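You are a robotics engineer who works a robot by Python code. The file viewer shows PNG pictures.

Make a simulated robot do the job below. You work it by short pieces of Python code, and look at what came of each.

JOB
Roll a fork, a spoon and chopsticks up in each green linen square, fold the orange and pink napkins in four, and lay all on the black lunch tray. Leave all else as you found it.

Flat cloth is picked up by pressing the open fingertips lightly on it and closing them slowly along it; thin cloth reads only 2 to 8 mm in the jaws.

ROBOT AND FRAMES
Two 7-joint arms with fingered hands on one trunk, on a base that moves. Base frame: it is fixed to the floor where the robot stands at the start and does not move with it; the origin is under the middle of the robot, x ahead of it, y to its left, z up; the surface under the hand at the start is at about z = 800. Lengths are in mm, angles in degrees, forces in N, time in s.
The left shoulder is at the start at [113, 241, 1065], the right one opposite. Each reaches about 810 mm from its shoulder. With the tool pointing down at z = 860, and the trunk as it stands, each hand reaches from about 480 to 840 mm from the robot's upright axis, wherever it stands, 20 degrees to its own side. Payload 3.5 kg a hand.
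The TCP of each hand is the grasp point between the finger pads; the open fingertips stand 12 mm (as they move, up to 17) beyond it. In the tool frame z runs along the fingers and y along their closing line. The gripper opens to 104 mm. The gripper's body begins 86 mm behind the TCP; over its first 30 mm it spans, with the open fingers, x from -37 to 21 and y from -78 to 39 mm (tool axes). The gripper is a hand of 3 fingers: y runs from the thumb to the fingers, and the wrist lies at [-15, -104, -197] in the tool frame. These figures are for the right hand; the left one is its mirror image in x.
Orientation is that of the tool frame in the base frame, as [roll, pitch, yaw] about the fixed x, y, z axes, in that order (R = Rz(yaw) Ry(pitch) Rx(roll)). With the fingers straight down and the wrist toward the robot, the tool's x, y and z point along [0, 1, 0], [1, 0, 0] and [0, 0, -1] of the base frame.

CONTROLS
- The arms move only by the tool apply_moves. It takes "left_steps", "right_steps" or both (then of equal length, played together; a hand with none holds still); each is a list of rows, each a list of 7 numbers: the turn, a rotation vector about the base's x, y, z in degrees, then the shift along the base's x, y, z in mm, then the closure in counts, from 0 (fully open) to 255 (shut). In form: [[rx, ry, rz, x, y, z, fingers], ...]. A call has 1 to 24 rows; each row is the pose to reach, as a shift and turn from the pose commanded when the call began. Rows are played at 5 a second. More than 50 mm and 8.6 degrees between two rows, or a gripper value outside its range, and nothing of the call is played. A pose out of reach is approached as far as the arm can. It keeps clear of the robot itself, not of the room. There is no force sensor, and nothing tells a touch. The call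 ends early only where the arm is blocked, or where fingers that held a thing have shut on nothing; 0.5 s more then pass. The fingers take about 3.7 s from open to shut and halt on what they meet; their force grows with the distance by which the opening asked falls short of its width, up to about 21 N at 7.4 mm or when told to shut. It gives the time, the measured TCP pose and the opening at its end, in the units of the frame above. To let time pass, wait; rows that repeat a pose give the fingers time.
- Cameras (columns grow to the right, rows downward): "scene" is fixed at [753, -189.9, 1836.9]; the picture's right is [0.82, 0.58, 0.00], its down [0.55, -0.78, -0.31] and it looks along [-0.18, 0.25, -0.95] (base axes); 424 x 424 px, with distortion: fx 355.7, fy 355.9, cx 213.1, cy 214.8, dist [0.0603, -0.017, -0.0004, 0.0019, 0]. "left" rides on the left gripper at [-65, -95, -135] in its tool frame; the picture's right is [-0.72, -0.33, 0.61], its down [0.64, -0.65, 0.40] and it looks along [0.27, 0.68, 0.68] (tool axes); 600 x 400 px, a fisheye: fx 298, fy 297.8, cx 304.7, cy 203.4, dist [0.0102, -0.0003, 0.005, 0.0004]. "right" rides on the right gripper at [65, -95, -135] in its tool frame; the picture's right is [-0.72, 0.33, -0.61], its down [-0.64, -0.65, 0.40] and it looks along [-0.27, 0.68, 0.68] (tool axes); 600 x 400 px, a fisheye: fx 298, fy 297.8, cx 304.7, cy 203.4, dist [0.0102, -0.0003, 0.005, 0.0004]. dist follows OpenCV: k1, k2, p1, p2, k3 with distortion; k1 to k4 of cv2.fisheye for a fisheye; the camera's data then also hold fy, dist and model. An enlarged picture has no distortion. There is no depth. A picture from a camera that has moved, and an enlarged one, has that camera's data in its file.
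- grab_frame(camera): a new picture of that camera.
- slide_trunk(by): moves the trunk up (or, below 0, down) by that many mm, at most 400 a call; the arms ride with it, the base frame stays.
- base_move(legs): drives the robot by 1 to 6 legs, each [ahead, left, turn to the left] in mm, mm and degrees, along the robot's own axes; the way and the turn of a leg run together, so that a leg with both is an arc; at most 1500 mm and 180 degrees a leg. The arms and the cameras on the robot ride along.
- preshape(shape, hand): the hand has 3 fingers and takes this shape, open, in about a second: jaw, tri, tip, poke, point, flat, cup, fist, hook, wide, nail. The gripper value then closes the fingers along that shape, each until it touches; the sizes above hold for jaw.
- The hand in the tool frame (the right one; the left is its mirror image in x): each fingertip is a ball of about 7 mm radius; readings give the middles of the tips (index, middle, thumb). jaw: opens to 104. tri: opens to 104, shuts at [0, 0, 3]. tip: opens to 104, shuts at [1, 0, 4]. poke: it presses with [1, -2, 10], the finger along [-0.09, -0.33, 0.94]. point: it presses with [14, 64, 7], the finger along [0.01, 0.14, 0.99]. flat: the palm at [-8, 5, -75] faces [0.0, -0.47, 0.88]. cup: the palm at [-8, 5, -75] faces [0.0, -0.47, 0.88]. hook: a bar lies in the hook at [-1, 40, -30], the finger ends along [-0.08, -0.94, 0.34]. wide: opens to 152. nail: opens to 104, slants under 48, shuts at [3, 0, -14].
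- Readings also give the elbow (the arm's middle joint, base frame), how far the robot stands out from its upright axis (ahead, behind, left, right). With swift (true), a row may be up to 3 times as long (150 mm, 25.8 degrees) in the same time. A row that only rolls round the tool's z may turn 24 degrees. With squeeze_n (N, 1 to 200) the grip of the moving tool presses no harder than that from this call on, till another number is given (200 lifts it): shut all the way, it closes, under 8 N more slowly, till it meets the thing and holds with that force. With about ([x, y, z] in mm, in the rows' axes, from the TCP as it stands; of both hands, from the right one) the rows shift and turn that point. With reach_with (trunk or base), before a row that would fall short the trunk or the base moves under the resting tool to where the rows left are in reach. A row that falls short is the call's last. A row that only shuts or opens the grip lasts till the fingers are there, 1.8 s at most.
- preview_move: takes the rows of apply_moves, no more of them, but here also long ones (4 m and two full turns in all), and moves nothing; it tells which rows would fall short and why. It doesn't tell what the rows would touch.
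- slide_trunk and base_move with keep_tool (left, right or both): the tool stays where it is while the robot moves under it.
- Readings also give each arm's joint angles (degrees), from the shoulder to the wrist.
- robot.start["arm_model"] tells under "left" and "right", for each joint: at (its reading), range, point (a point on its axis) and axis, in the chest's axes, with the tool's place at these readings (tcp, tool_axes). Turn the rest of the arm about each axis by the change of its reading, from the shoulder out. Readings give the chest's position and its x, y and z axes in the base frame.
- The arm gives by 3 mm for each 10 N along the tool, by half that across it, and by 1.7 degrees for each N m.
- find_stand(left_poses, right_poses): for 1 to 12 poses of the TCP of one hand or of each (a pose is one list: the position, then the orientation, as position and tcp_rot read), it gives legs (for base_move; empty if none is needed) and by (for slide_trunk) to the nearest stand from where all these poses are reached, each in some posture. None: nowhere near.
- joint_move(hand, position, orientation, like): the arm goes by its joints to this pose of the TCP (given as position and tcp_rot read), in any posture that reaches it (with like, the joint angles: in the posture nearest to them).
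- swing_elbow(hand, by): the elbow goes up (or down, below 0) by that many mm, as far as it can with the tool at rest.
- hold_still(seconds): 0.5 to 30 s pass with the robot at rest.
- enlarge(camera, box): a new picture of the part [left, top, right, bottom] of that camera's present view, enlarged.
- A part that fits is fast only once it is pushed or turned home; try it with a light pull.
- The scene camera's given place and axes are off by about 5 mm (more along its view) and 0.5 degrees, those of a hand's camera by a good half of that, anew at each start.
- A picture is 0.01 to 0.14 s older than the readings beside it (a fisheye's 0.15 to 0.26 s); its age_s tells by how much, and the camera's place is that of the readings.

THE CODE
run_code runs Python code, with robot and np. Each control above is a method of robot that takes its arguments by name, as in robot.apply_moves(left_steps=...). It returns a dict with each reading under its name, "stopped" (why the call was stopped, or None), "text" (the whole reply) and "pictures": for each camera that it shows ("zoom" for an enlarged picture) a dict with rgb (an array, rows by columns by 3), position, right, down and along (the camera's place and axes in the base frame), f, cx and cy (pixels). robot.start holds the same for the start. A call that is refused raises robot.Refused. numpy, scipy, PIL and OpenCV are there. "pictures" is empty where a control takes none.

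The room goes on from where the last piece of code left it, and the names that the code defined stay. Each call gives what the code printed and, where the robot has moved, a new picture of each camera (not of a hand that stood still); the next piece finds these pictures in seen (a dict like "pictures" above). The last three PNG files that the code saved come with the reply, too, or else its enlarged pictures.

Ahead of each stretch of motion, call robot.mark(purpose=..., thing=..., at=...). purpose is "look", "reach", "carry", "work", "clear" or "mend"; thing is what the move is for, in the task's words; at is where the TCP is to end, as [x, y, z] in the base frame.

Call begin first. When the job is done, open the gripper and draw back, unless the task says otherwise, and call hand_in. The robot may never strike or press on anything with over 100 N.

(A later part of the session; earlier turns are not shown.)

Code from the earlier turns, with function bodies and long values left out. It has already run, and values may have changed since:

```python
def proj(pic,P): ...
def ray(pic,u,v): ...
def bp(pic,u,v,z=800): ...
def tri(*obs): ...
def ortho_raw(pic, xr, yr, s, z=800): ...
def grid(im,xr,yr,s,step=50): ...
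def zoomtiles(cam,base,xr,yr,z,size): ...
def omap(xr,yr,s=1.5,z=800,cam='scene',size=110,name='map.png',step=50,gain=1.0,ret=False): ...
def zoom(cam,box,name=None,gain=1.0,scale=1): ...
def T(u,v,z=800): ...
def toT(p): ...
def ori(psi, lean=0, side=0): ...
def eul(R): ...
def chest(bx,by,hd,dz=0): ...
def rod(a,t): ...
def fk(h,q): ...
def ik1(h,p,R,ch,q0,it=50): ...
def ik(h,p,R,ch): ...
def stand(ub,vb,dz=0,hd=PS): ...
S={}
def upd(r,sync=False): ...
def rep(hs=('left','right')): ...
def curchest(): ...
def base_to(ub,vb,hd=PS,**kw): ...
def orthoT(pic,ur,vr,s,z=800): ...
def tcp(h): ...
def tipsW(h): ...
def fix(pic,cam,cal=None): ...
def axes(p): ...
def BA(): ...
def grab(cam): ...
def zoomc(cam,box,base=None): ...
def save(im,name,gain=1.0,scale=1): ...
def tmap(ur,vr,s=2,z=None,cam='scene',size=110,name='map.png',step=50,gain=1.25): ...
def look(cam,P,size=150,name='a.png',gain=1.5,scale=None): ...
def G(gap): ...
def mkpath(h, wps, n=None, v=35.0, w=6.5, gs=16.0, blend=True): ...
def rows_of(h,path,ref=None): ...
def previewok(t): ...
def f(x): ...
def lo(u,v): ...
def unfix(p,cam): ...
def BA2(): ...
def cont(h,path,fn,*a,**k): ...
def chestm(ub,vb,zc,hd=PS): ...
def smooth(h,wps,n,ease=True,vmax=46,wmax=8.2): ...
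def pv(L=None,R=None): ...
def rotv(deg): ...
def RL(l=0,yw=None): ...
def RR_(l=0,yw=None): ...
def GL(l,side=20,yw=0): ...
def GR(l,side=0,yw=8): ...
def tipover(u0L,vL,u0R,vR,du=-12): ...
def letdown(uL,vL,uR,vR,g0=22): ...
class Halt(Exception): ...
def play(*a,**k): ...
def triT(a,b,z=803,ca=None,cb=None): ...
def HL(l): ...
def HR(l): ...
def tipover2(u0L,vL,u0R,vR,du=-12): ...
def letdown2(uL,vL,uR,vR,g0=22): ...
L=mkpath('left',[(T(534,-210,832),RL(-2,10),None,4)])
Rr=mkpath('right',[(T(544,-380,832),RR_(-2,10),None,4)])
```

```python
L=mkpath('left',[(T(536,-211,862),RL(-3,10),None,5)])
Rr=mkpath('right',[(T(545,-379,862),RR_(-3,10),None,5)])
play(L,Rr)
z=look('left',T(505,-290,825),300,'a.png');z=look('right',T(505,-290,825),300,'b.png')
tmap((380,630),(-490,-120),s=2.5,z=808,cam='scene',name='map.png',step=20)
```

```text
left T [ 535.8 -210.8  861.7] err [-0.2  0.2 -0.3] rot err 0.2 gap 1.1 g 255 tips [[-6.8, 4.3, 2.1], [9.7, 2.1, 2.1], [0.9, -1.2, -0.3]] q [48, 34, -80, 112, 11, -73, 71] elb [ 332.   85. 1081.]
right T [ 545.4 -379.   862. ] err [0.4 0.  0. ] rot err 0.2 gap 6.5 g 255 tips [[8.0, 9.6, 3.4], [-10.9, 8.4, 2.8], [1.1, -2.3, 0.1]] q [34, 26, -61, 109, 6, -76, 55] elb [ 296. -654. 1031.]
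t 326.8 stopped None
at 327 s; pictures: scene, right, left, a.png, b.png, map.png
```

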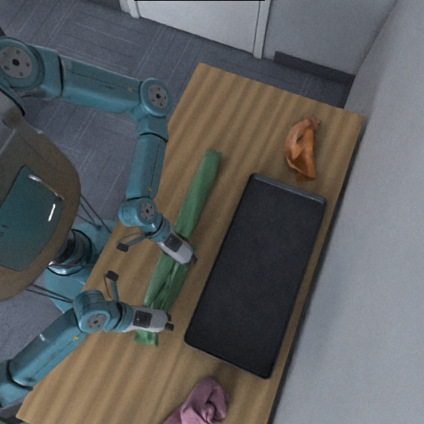

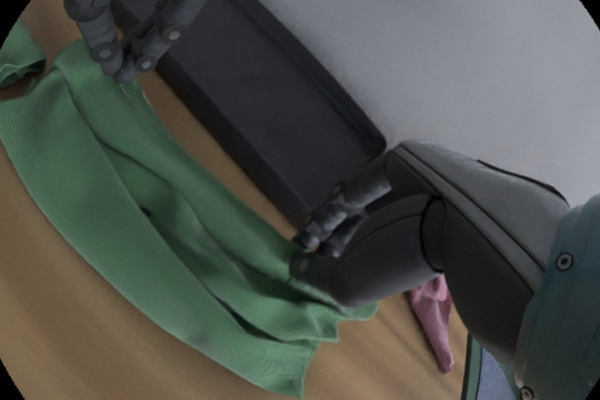

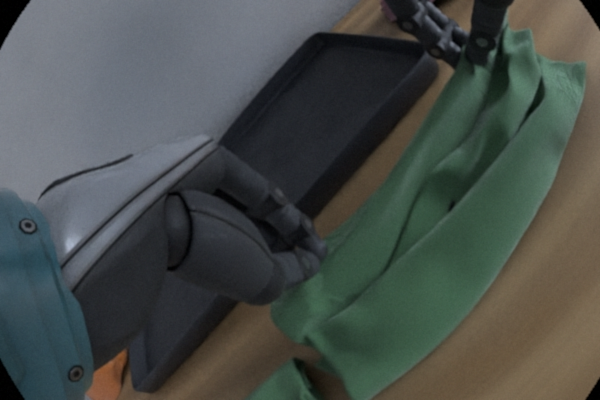

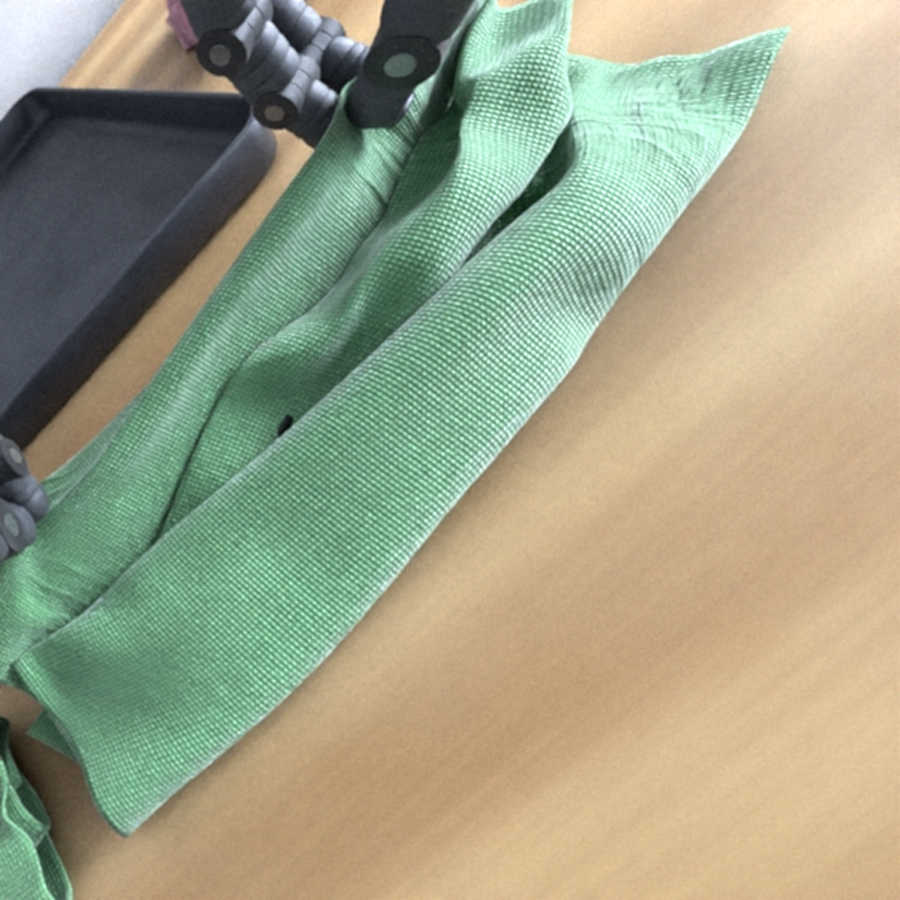

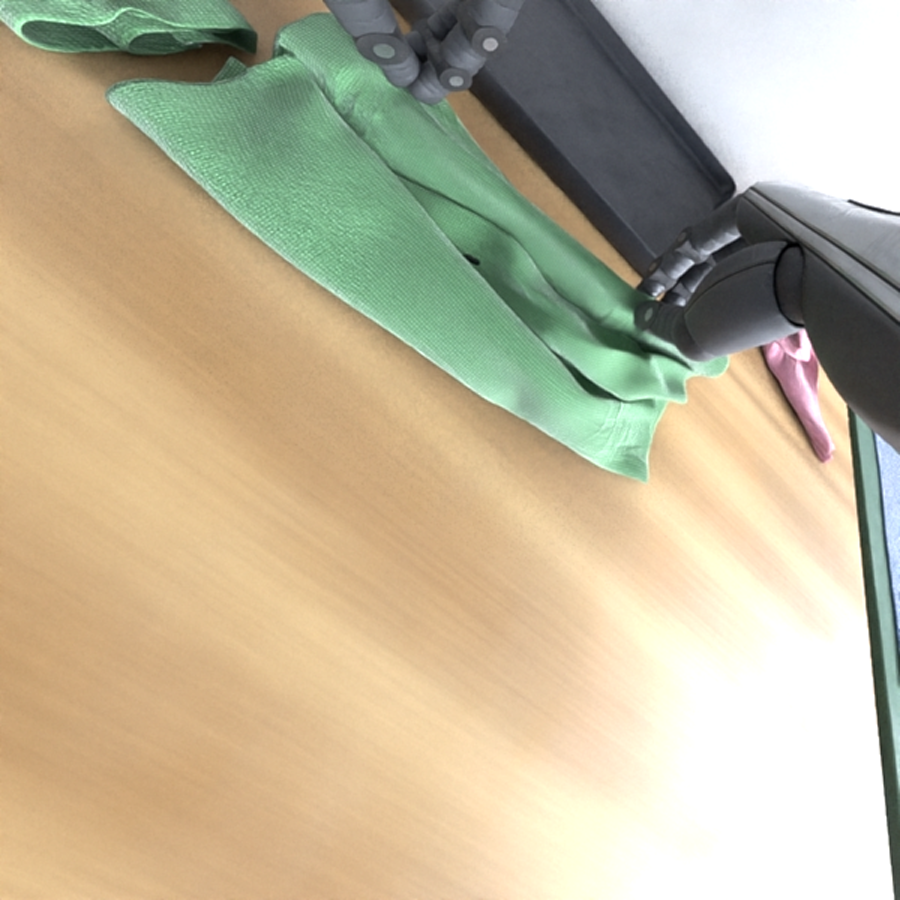

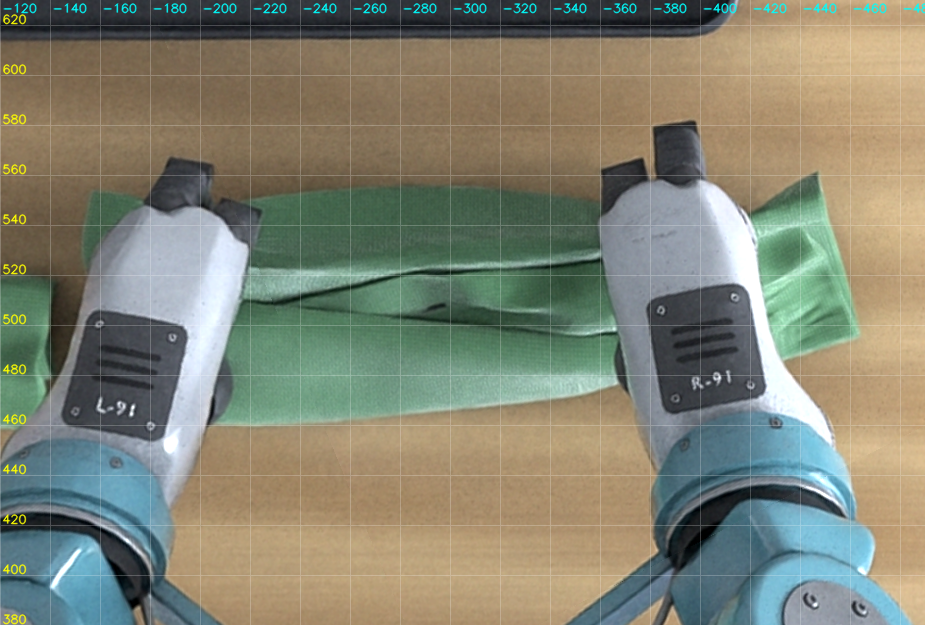

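```python
b=grab('left'); z=zoomc('left',[410,165,490,245],b); save(z['rgb'],'a.png',1.7,1.5)
b=grab('right'); z=zoomc('right',[105,170,185,250],b); save(z['rgb'],'b.png',1.7,1.5)
```

```text
at 327 s; pictures: a.png, b.png
```

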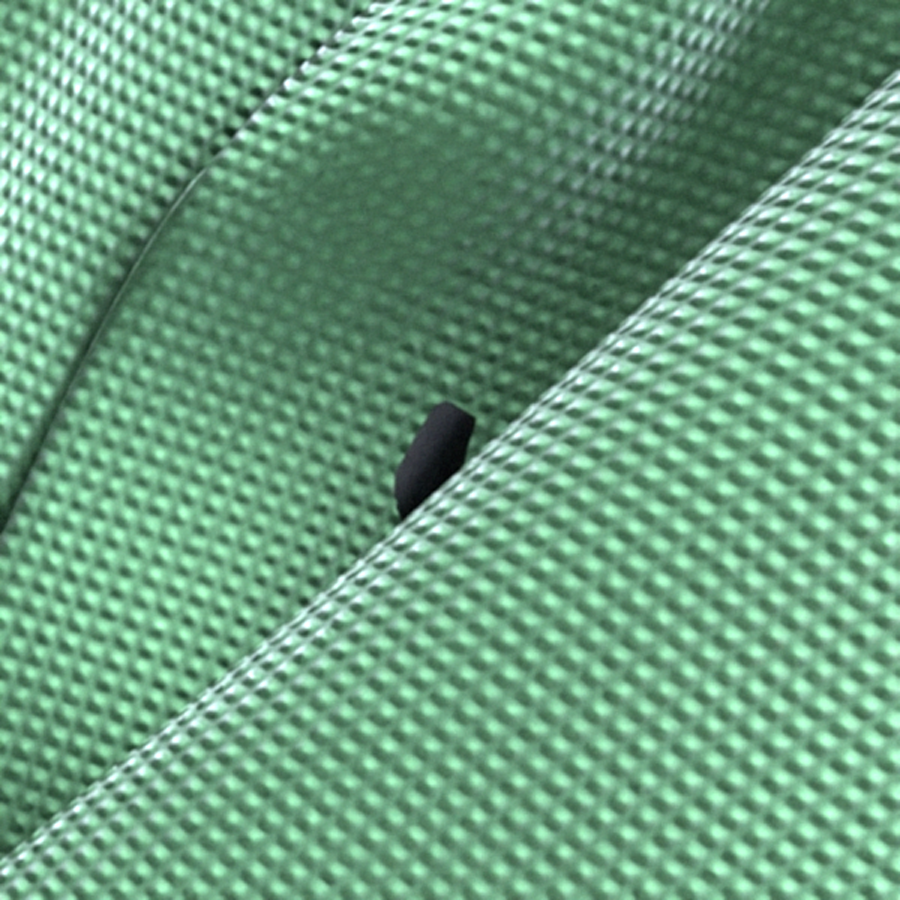

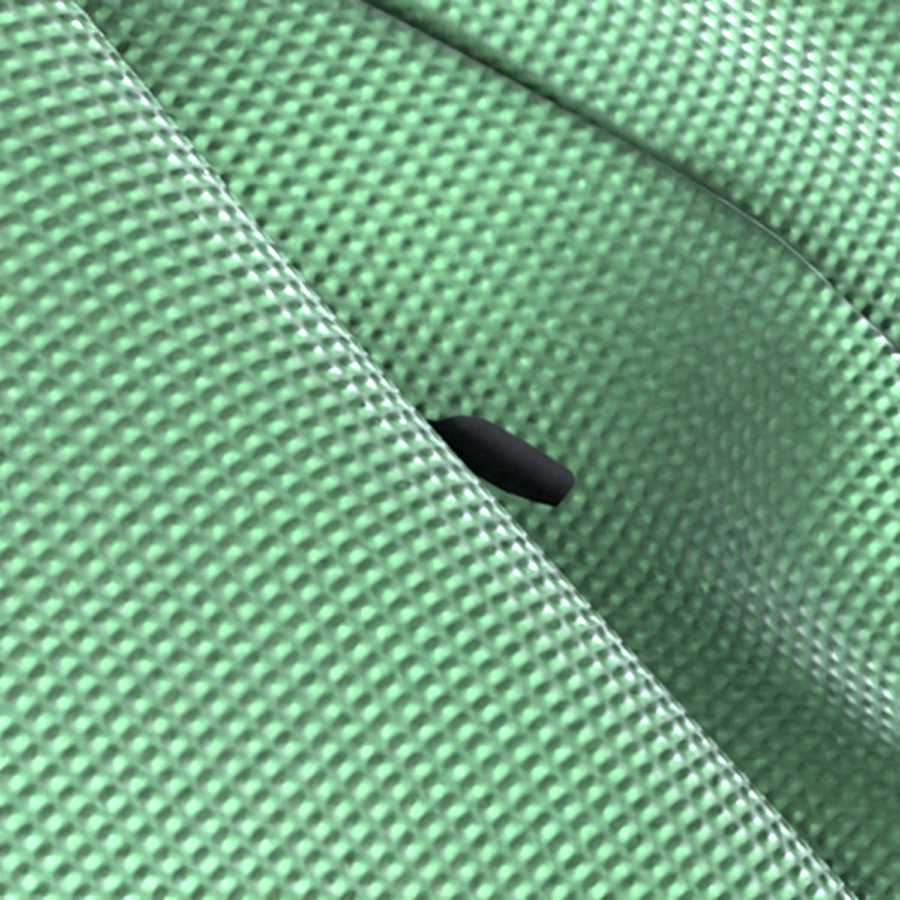

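```python
L=smooth('left',[(T(527,-211,876),RL(-5,10),None),(T(508,-211,887),RL(-8,10),None)],7)
Rr=smooth('right',[(T(536,-379,876),RR_(-5,10),None),(T(516,-379,887),RR_(-8,10),None)],7)
play(L,Rr)
z=look('left',T(490,-290,830),340,'a.png');z=look('right',T(490,-290,830),340,'b.png')
tmap((380,630),(-490,-120),s=2.5,z=808,cam='scene',name='map.png',step=20)
```

```text
left T [ 507.9 -210.9  887.4] err [-0.1  0.1  0.4] rot err 0.2 gap 1.1 g 255 tips [[-6.8, 4.3, 2.1], [9.7, 2.1, 2.1], [0.9, -1.2, -0.3]] q [46, 36, -81, 122, 3, -80, 74] elb [ 319.   95. 1077.]
right T [ 515.9 -379.2  886.9] err [-0.1 -0.2 -0.1] rot err 0.2 gap 6.5 g 255 tips [[8.0, 9.6, 3.4], [-10.8, 8.3, 2.7], [1.1, -2.3, 0.1]] q [30, 29, -62, 120, -2, -80, 58] elb [ 277. -666. 1026.]
t 328.7 stopped None
at 329 s; pictures: scene, right, left, a.png, b.png, map.png
```

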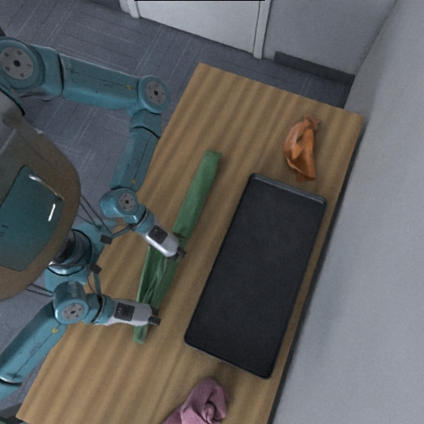

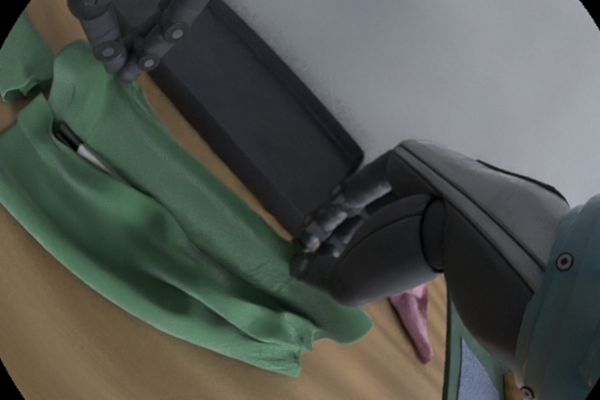

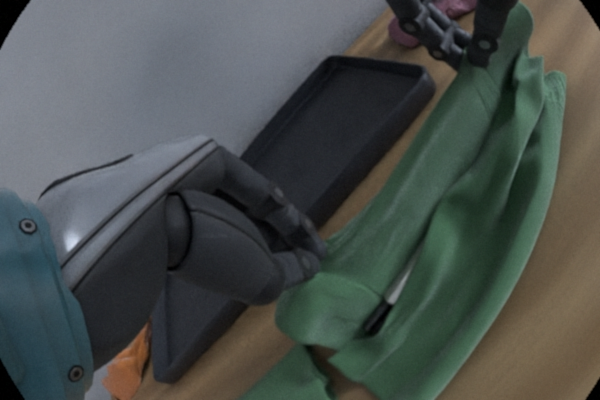

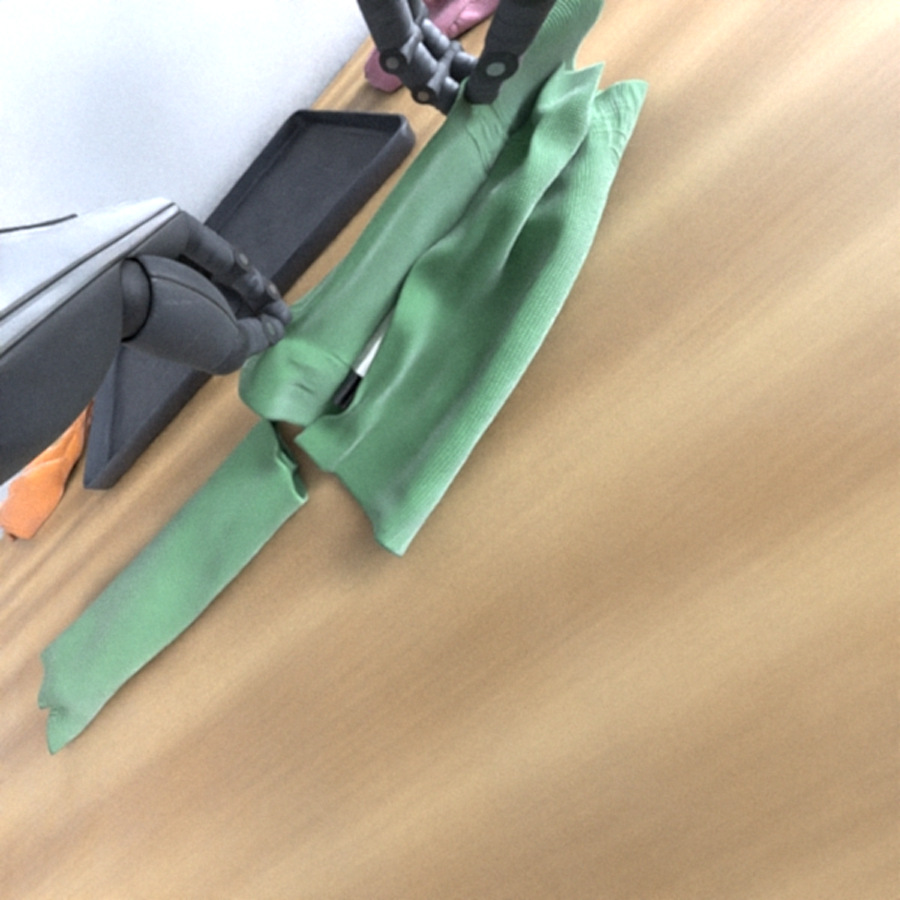

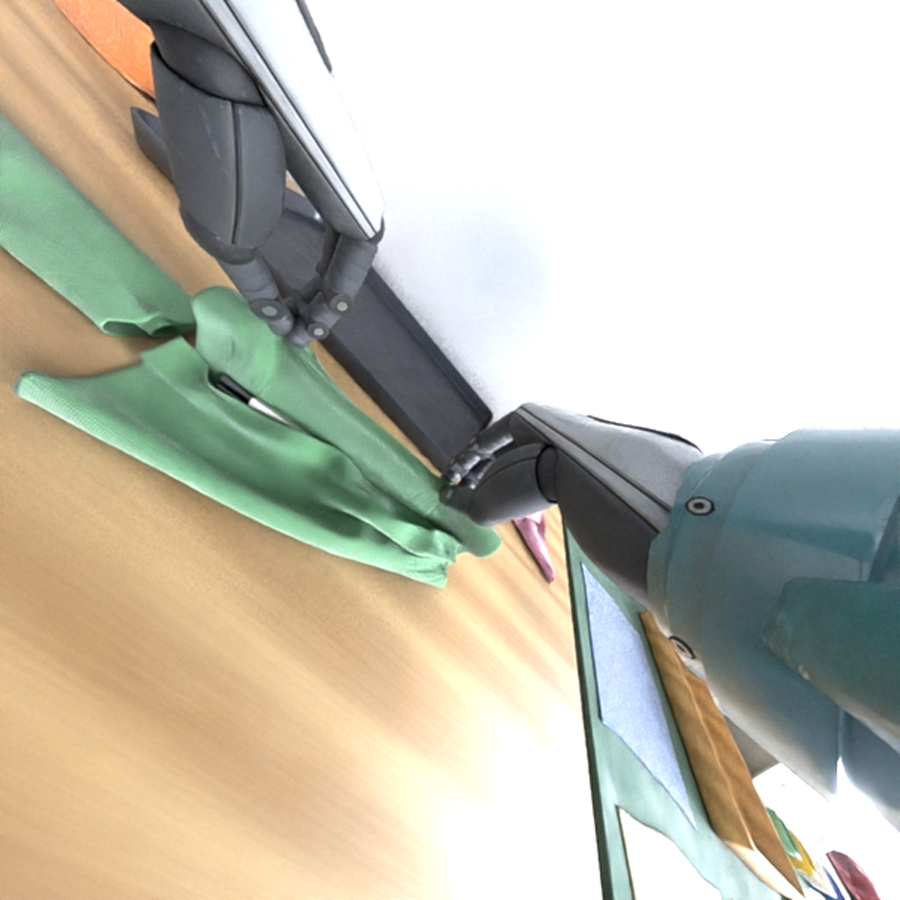

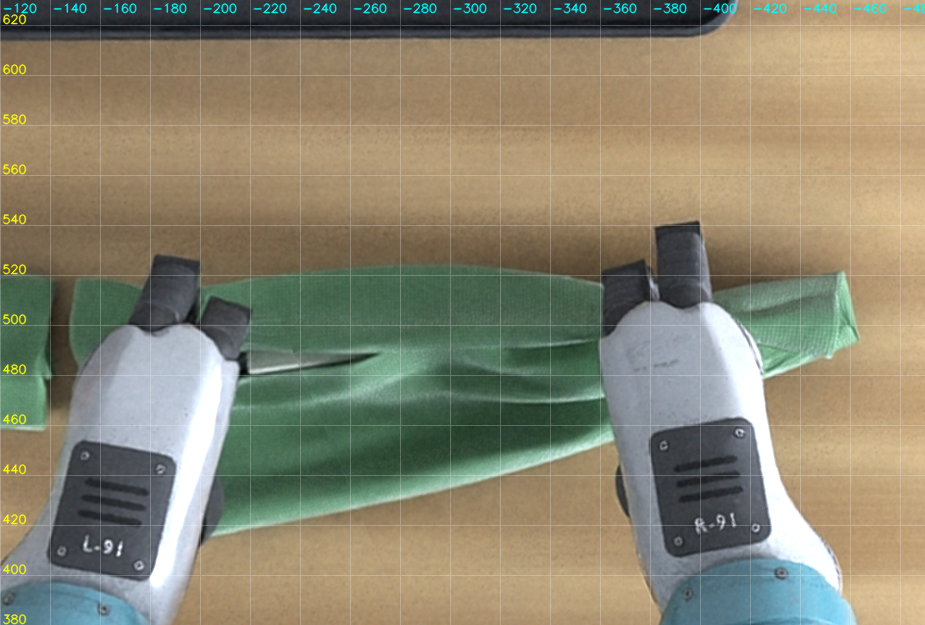

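```python
b=grab('left'); z=zoomc('left',[320,200,480,360],b); save(z['rgb'],'a.png',1.7,1.5)
b=grab('right'); z=zoomc('right',[10,80,170,240],b); save(z['rgb'],'b.png',1.7,1.5)
z=look('scene',T(470,-300,815),100,'c.png',gain=1.6)
```

```text
at 329 s; pictures: a.png, b.png, c.png
```

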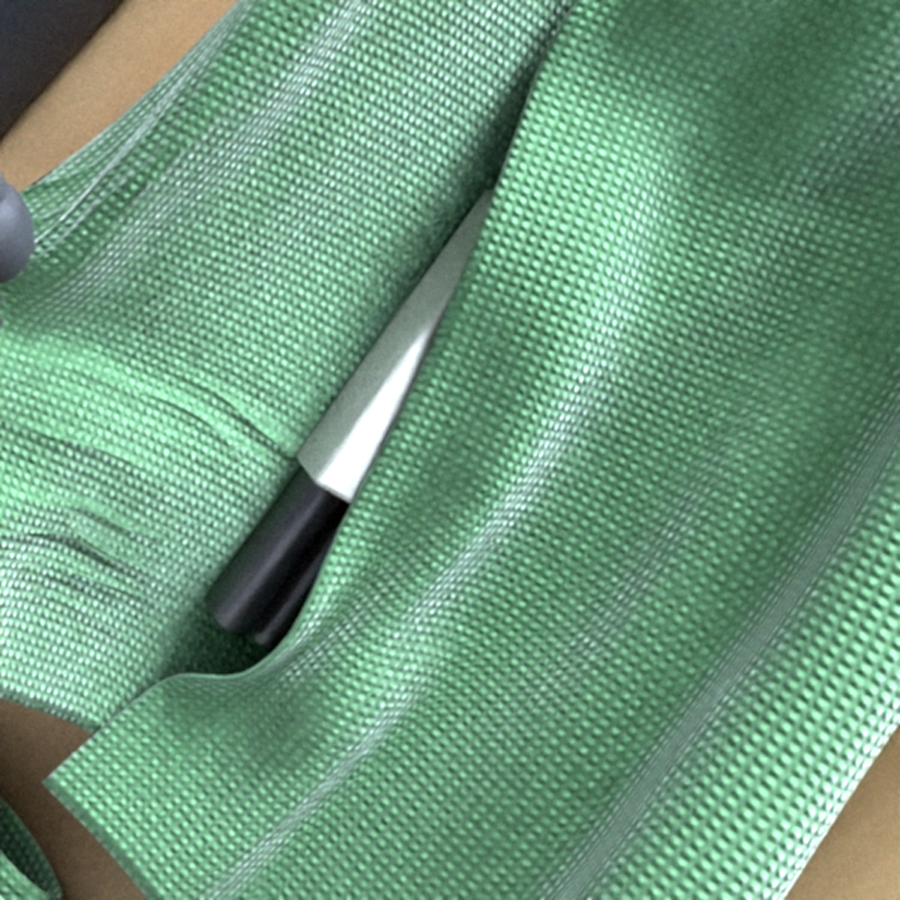

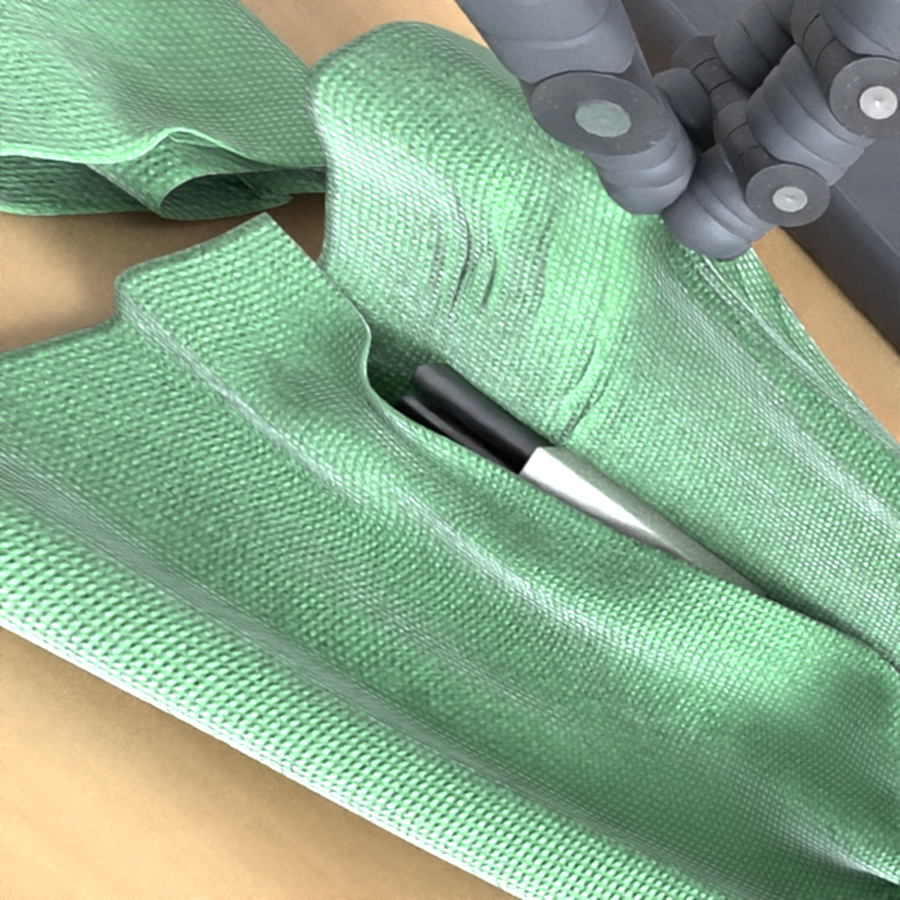

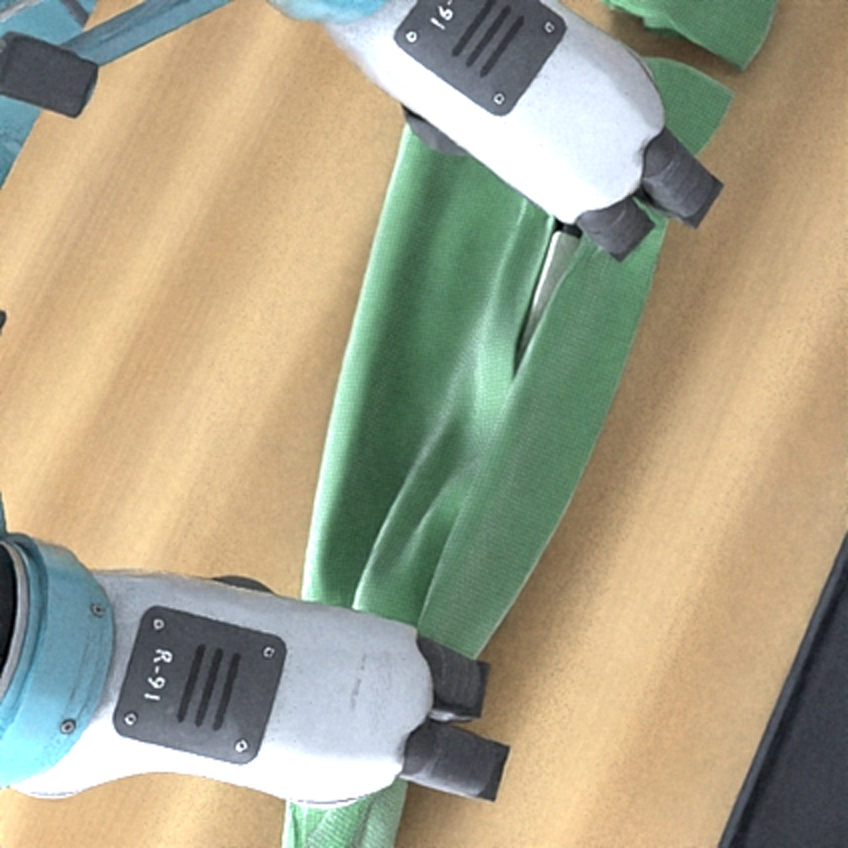

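```python
L=smooth('left',[(T(494,-211,895),RL(-9,10),None),(T(474,-211,900),RL(-10,10),None)],6)
Rr=smooth('right',[(T(502,-379,897),RR_(-9,10),None),(T(482,-379,904),RR_(-10,10),None)],6)
play(L,Rr)
z=look('left',T(460,-290,830),300,'a.png');z=look('right',T(460,-290,830),300,'b.png')
tmap((340,590),(-490,-120),s=2.5,z=808,cam='scene',name='map.png',step=20)
```

```text
left T [ 474.5 -211.   899.8] err [ 0.5  0.  -0.2] rot err 0.3 gap 1.1 g 255 tips [[-6.8, 4.3, 2.1], [9.7, 2.1, 2.1], [0.9, -1.2, -0.3]] q [44, 38, -83, 130, -3, -86, 77] elb [ 309.  100. 1072.]
right T [ 481.8 -378.5  904.5] err [-0.2  0.5  0.5] rot err 0.1 gap 6.5 g 255 tips [[8.0, 9.6, 3.4], [-10.8, 8.3, 2.7], [1.1, -2.3, 0.1]] q [28, 30, -65, 128, -7, -86, 60] elb [ 266. -672. 1023.]
t 330.5 stopped None
at 331 s; pictures: scene, right, left, a.png, b.png, map.png
```

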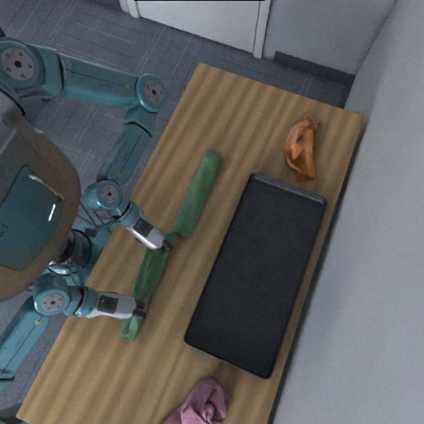

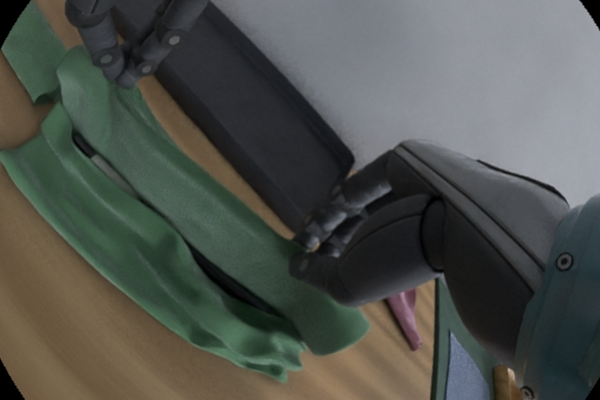

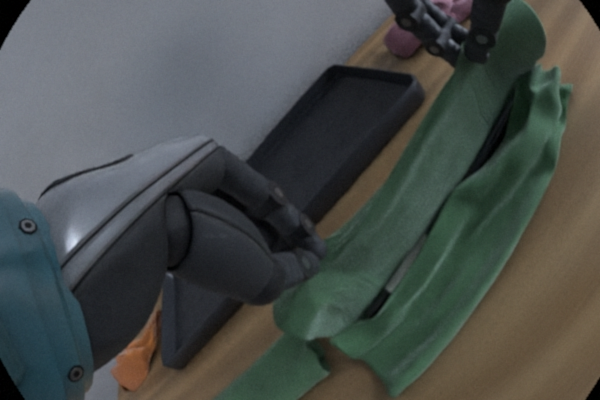

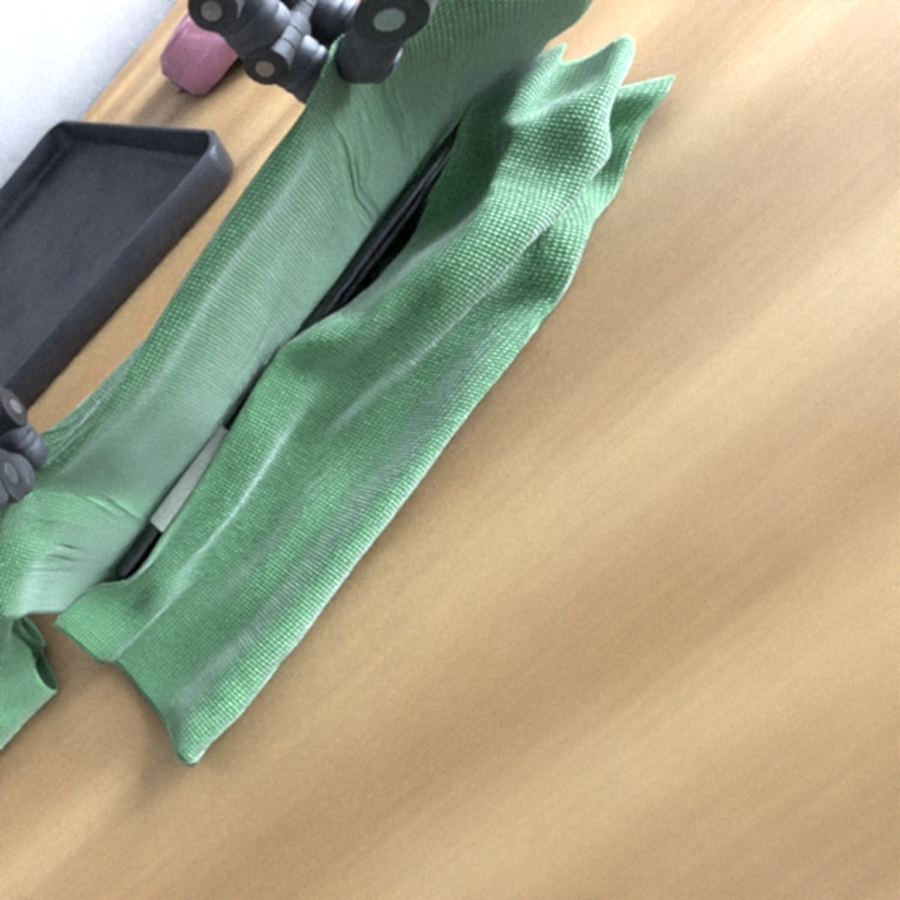

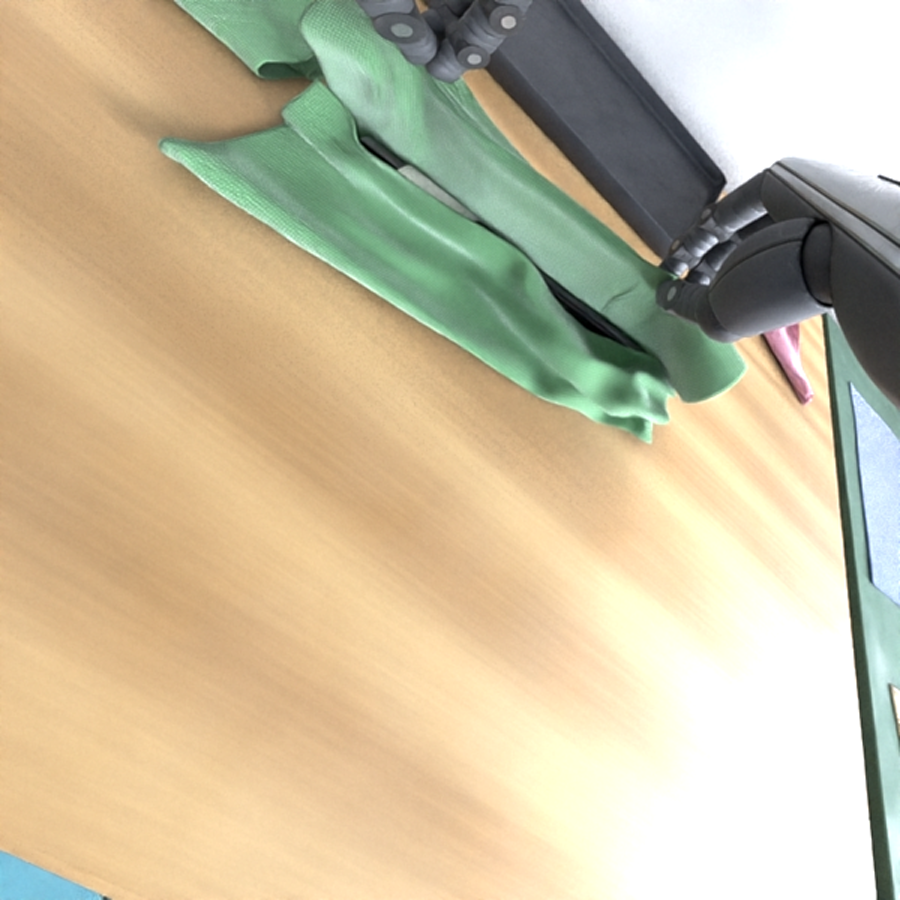

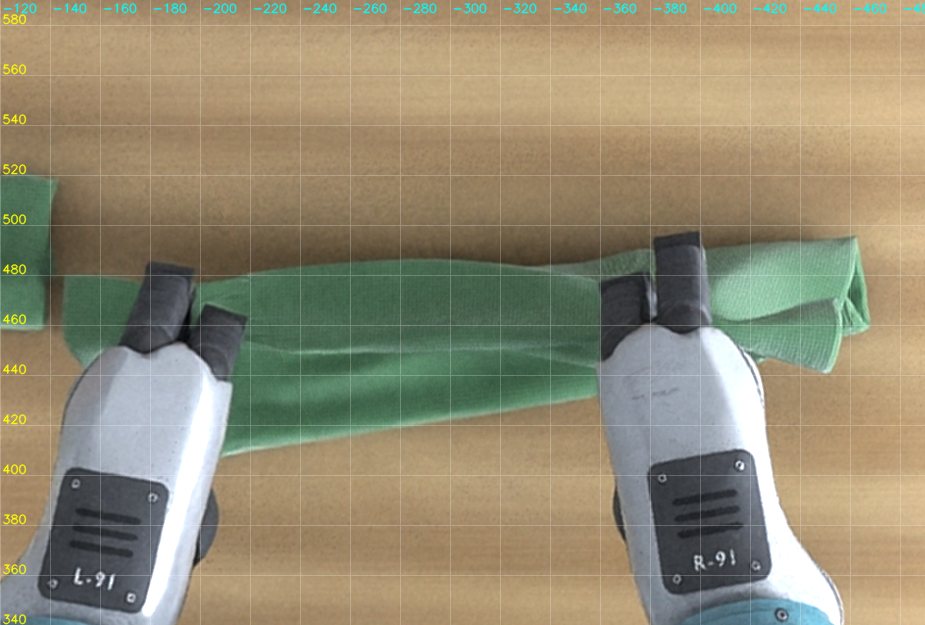

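```python
L=smooth('left',[(T(448,-211,892),RL(-10,11),None),(T(418,-211,871),RL(-10,13),None),(T(396,-211,846),RL(-9,14),None),(T(387,-211,827),RL(-8,14),None)],13)
Rr=smooth('right',[(T(460,-379,897),RR_(-10,11),None),(T(434,-379,877),RR_(-10,13),None),(T(414,-379,850),RR_(-9,14),None),(T(406,-379,829),RR_(-8,14),None)],13)
play(L,Rr)
z=look('left',T(420,-290,815),300,'a.png');z=look('right',T(420,-290,815),300,'b.png')
tmap((320,570),(-490,-120),s=2.5,z=808,cam='scene',name='map.png',step=20)
```

```text
left T [ 386.9 -211.5  826.7] err [-0.1 -0.5 -0.3] rot err 0.3 gap 1.1 g 255 tips [[-6.8, 4.3, 2.1], [9.7, 2.1, 2.1], [0.9, -1.2, -0.3]] q [32, 39, -93, 128, -19, -82, 82] elb [ 260.  106. 1044.]
right T [ 405.7 -378.9  829.4] err [-0.3  0.1  0.4] rot err 0.2 gap 6.5 g 255 tips [[8.0, 9.6, 3.4], [-10.8, 8.3, 2.7], [1.1, -2.3, 0.1]] q [17, 34, -74, 126, -20, -77, 66] elb [ 211. -690. 1012.]
t 333.8 stopped None
at 334 s; pictures: scene, right, left, a.png, b.png, map.png
```

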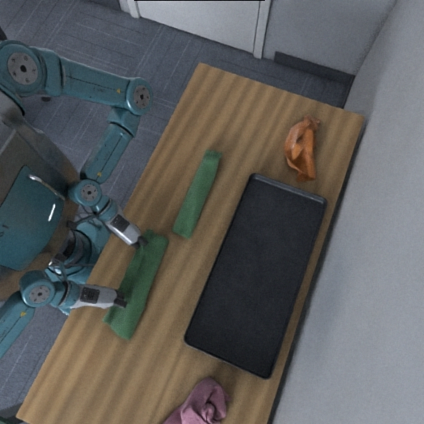

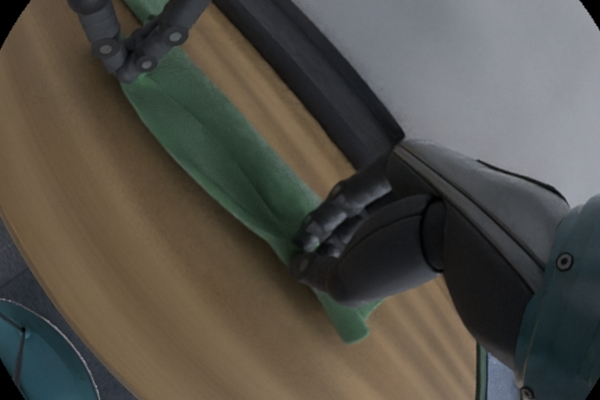

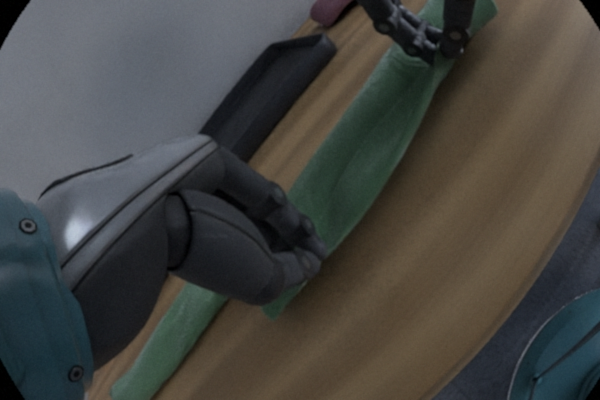

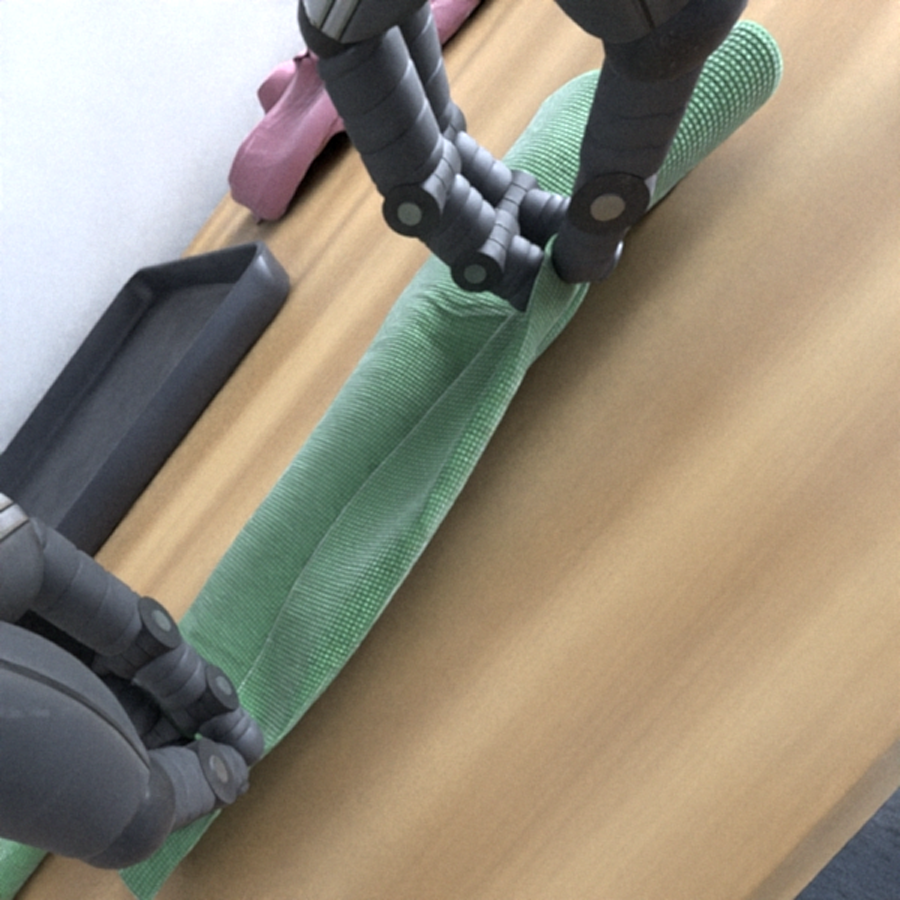

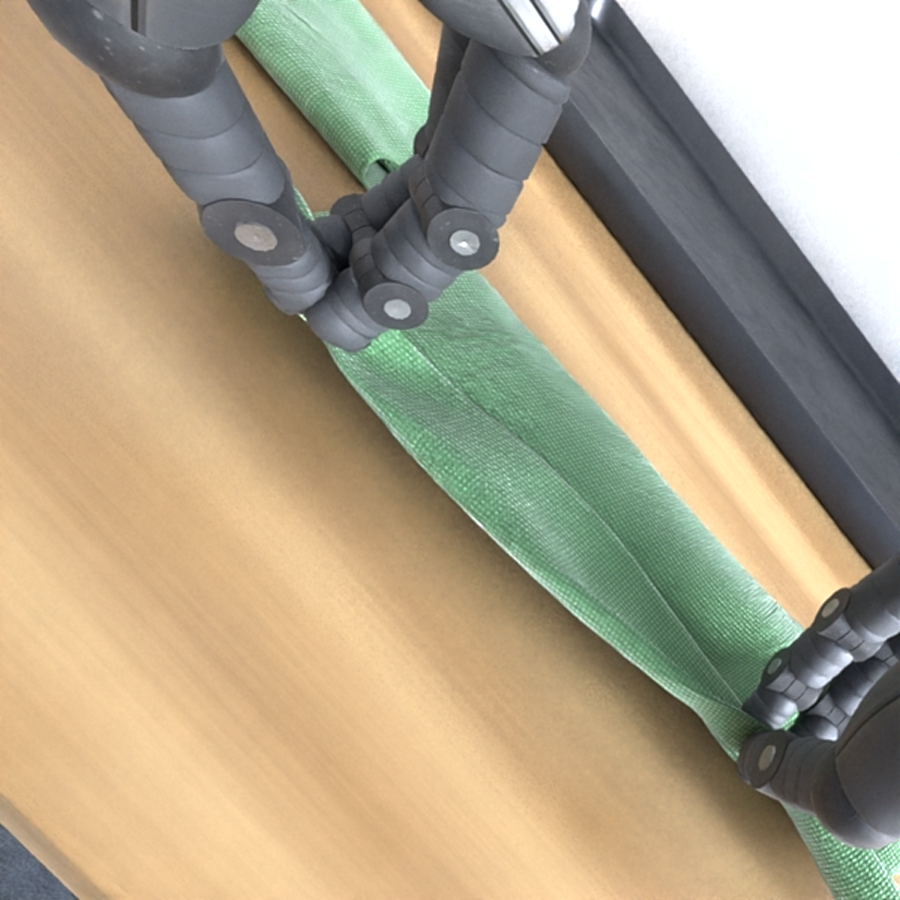

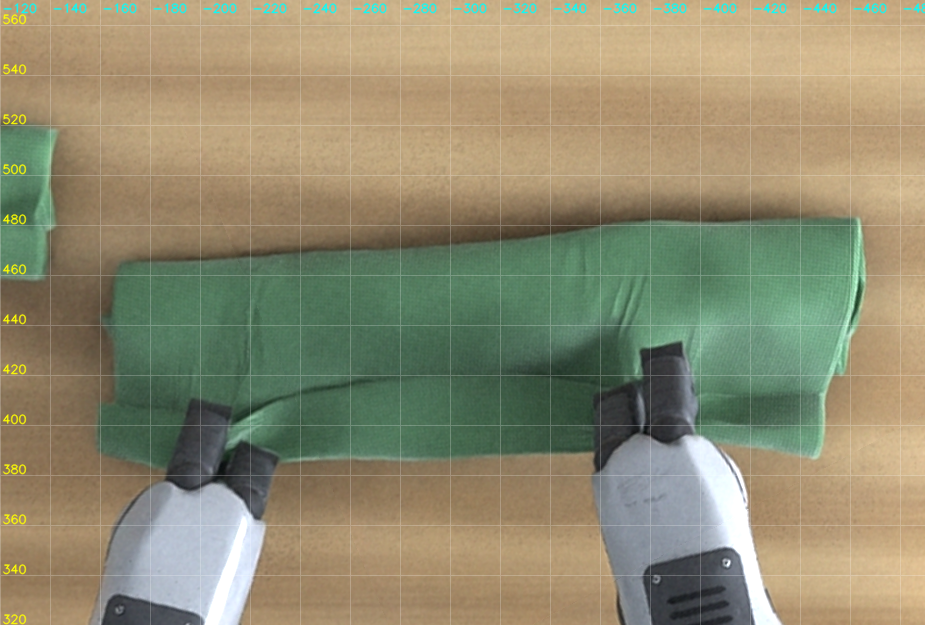

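```python
robot.mark(purpose='clear',thing='green linen square',at=T(392,-200,865).tolist())
L=mkpath('left',[(T(383,-211,821),RL(-8,14),None,2),(T(380,-211,826),RL(-7,14),G(16),3),(T(382,-209,845),RL(-4,14),G(30),3),(T(395,-200,872),RL(0,14),G(44),3)])
Rr=mkpath('right',[(T(399,-379,823),RR_(-8,14),None,2),(T(395,-379,828),RR_(-7,14),G(18),3),(T(396,-383,847),RR_(-4,14),G(30),3),(T(410,-400,874),RR_(0,14),G(44),3)])
play(L,Rr)
z=look('left',T(420,-290,815),300,'a.png');z=look('right',T(420,-290,815),300,'b.png')
tmap((320,570),(-490,-120),s=2.5,z=808,cam='scene',name='map.png',step=20)
```

```text
left T [ 395.1 -199.7  872.2] err [0.1 0.3 0.2] rot err 0.2 gap 42.1 g 147 tips [[-6.4, 28.8, 3.0], [10.6, 28.8, 4.0], [-0.2, -29.0, 3.0]] q [39, 42, -87, 136, 0, -85, 76] elb [ 282.  120. 1070.]
right T [ 410.  -399.6  874.1] err [0.  0.4 0.1] rot err 0.1 gap 43.2 g 147 tips [[5.7, 28.9, 4.5], [-9.6, 28.9, 4.2], [-1.7, -30.1, 2.7]] q [23, 38, -67, 134, -1, -85, 60] elb [ 236. -705. 1030.]
t 336.5 stopped None
at 337 s; pictures: scene, right, left, a.png, b.png, map.png
```

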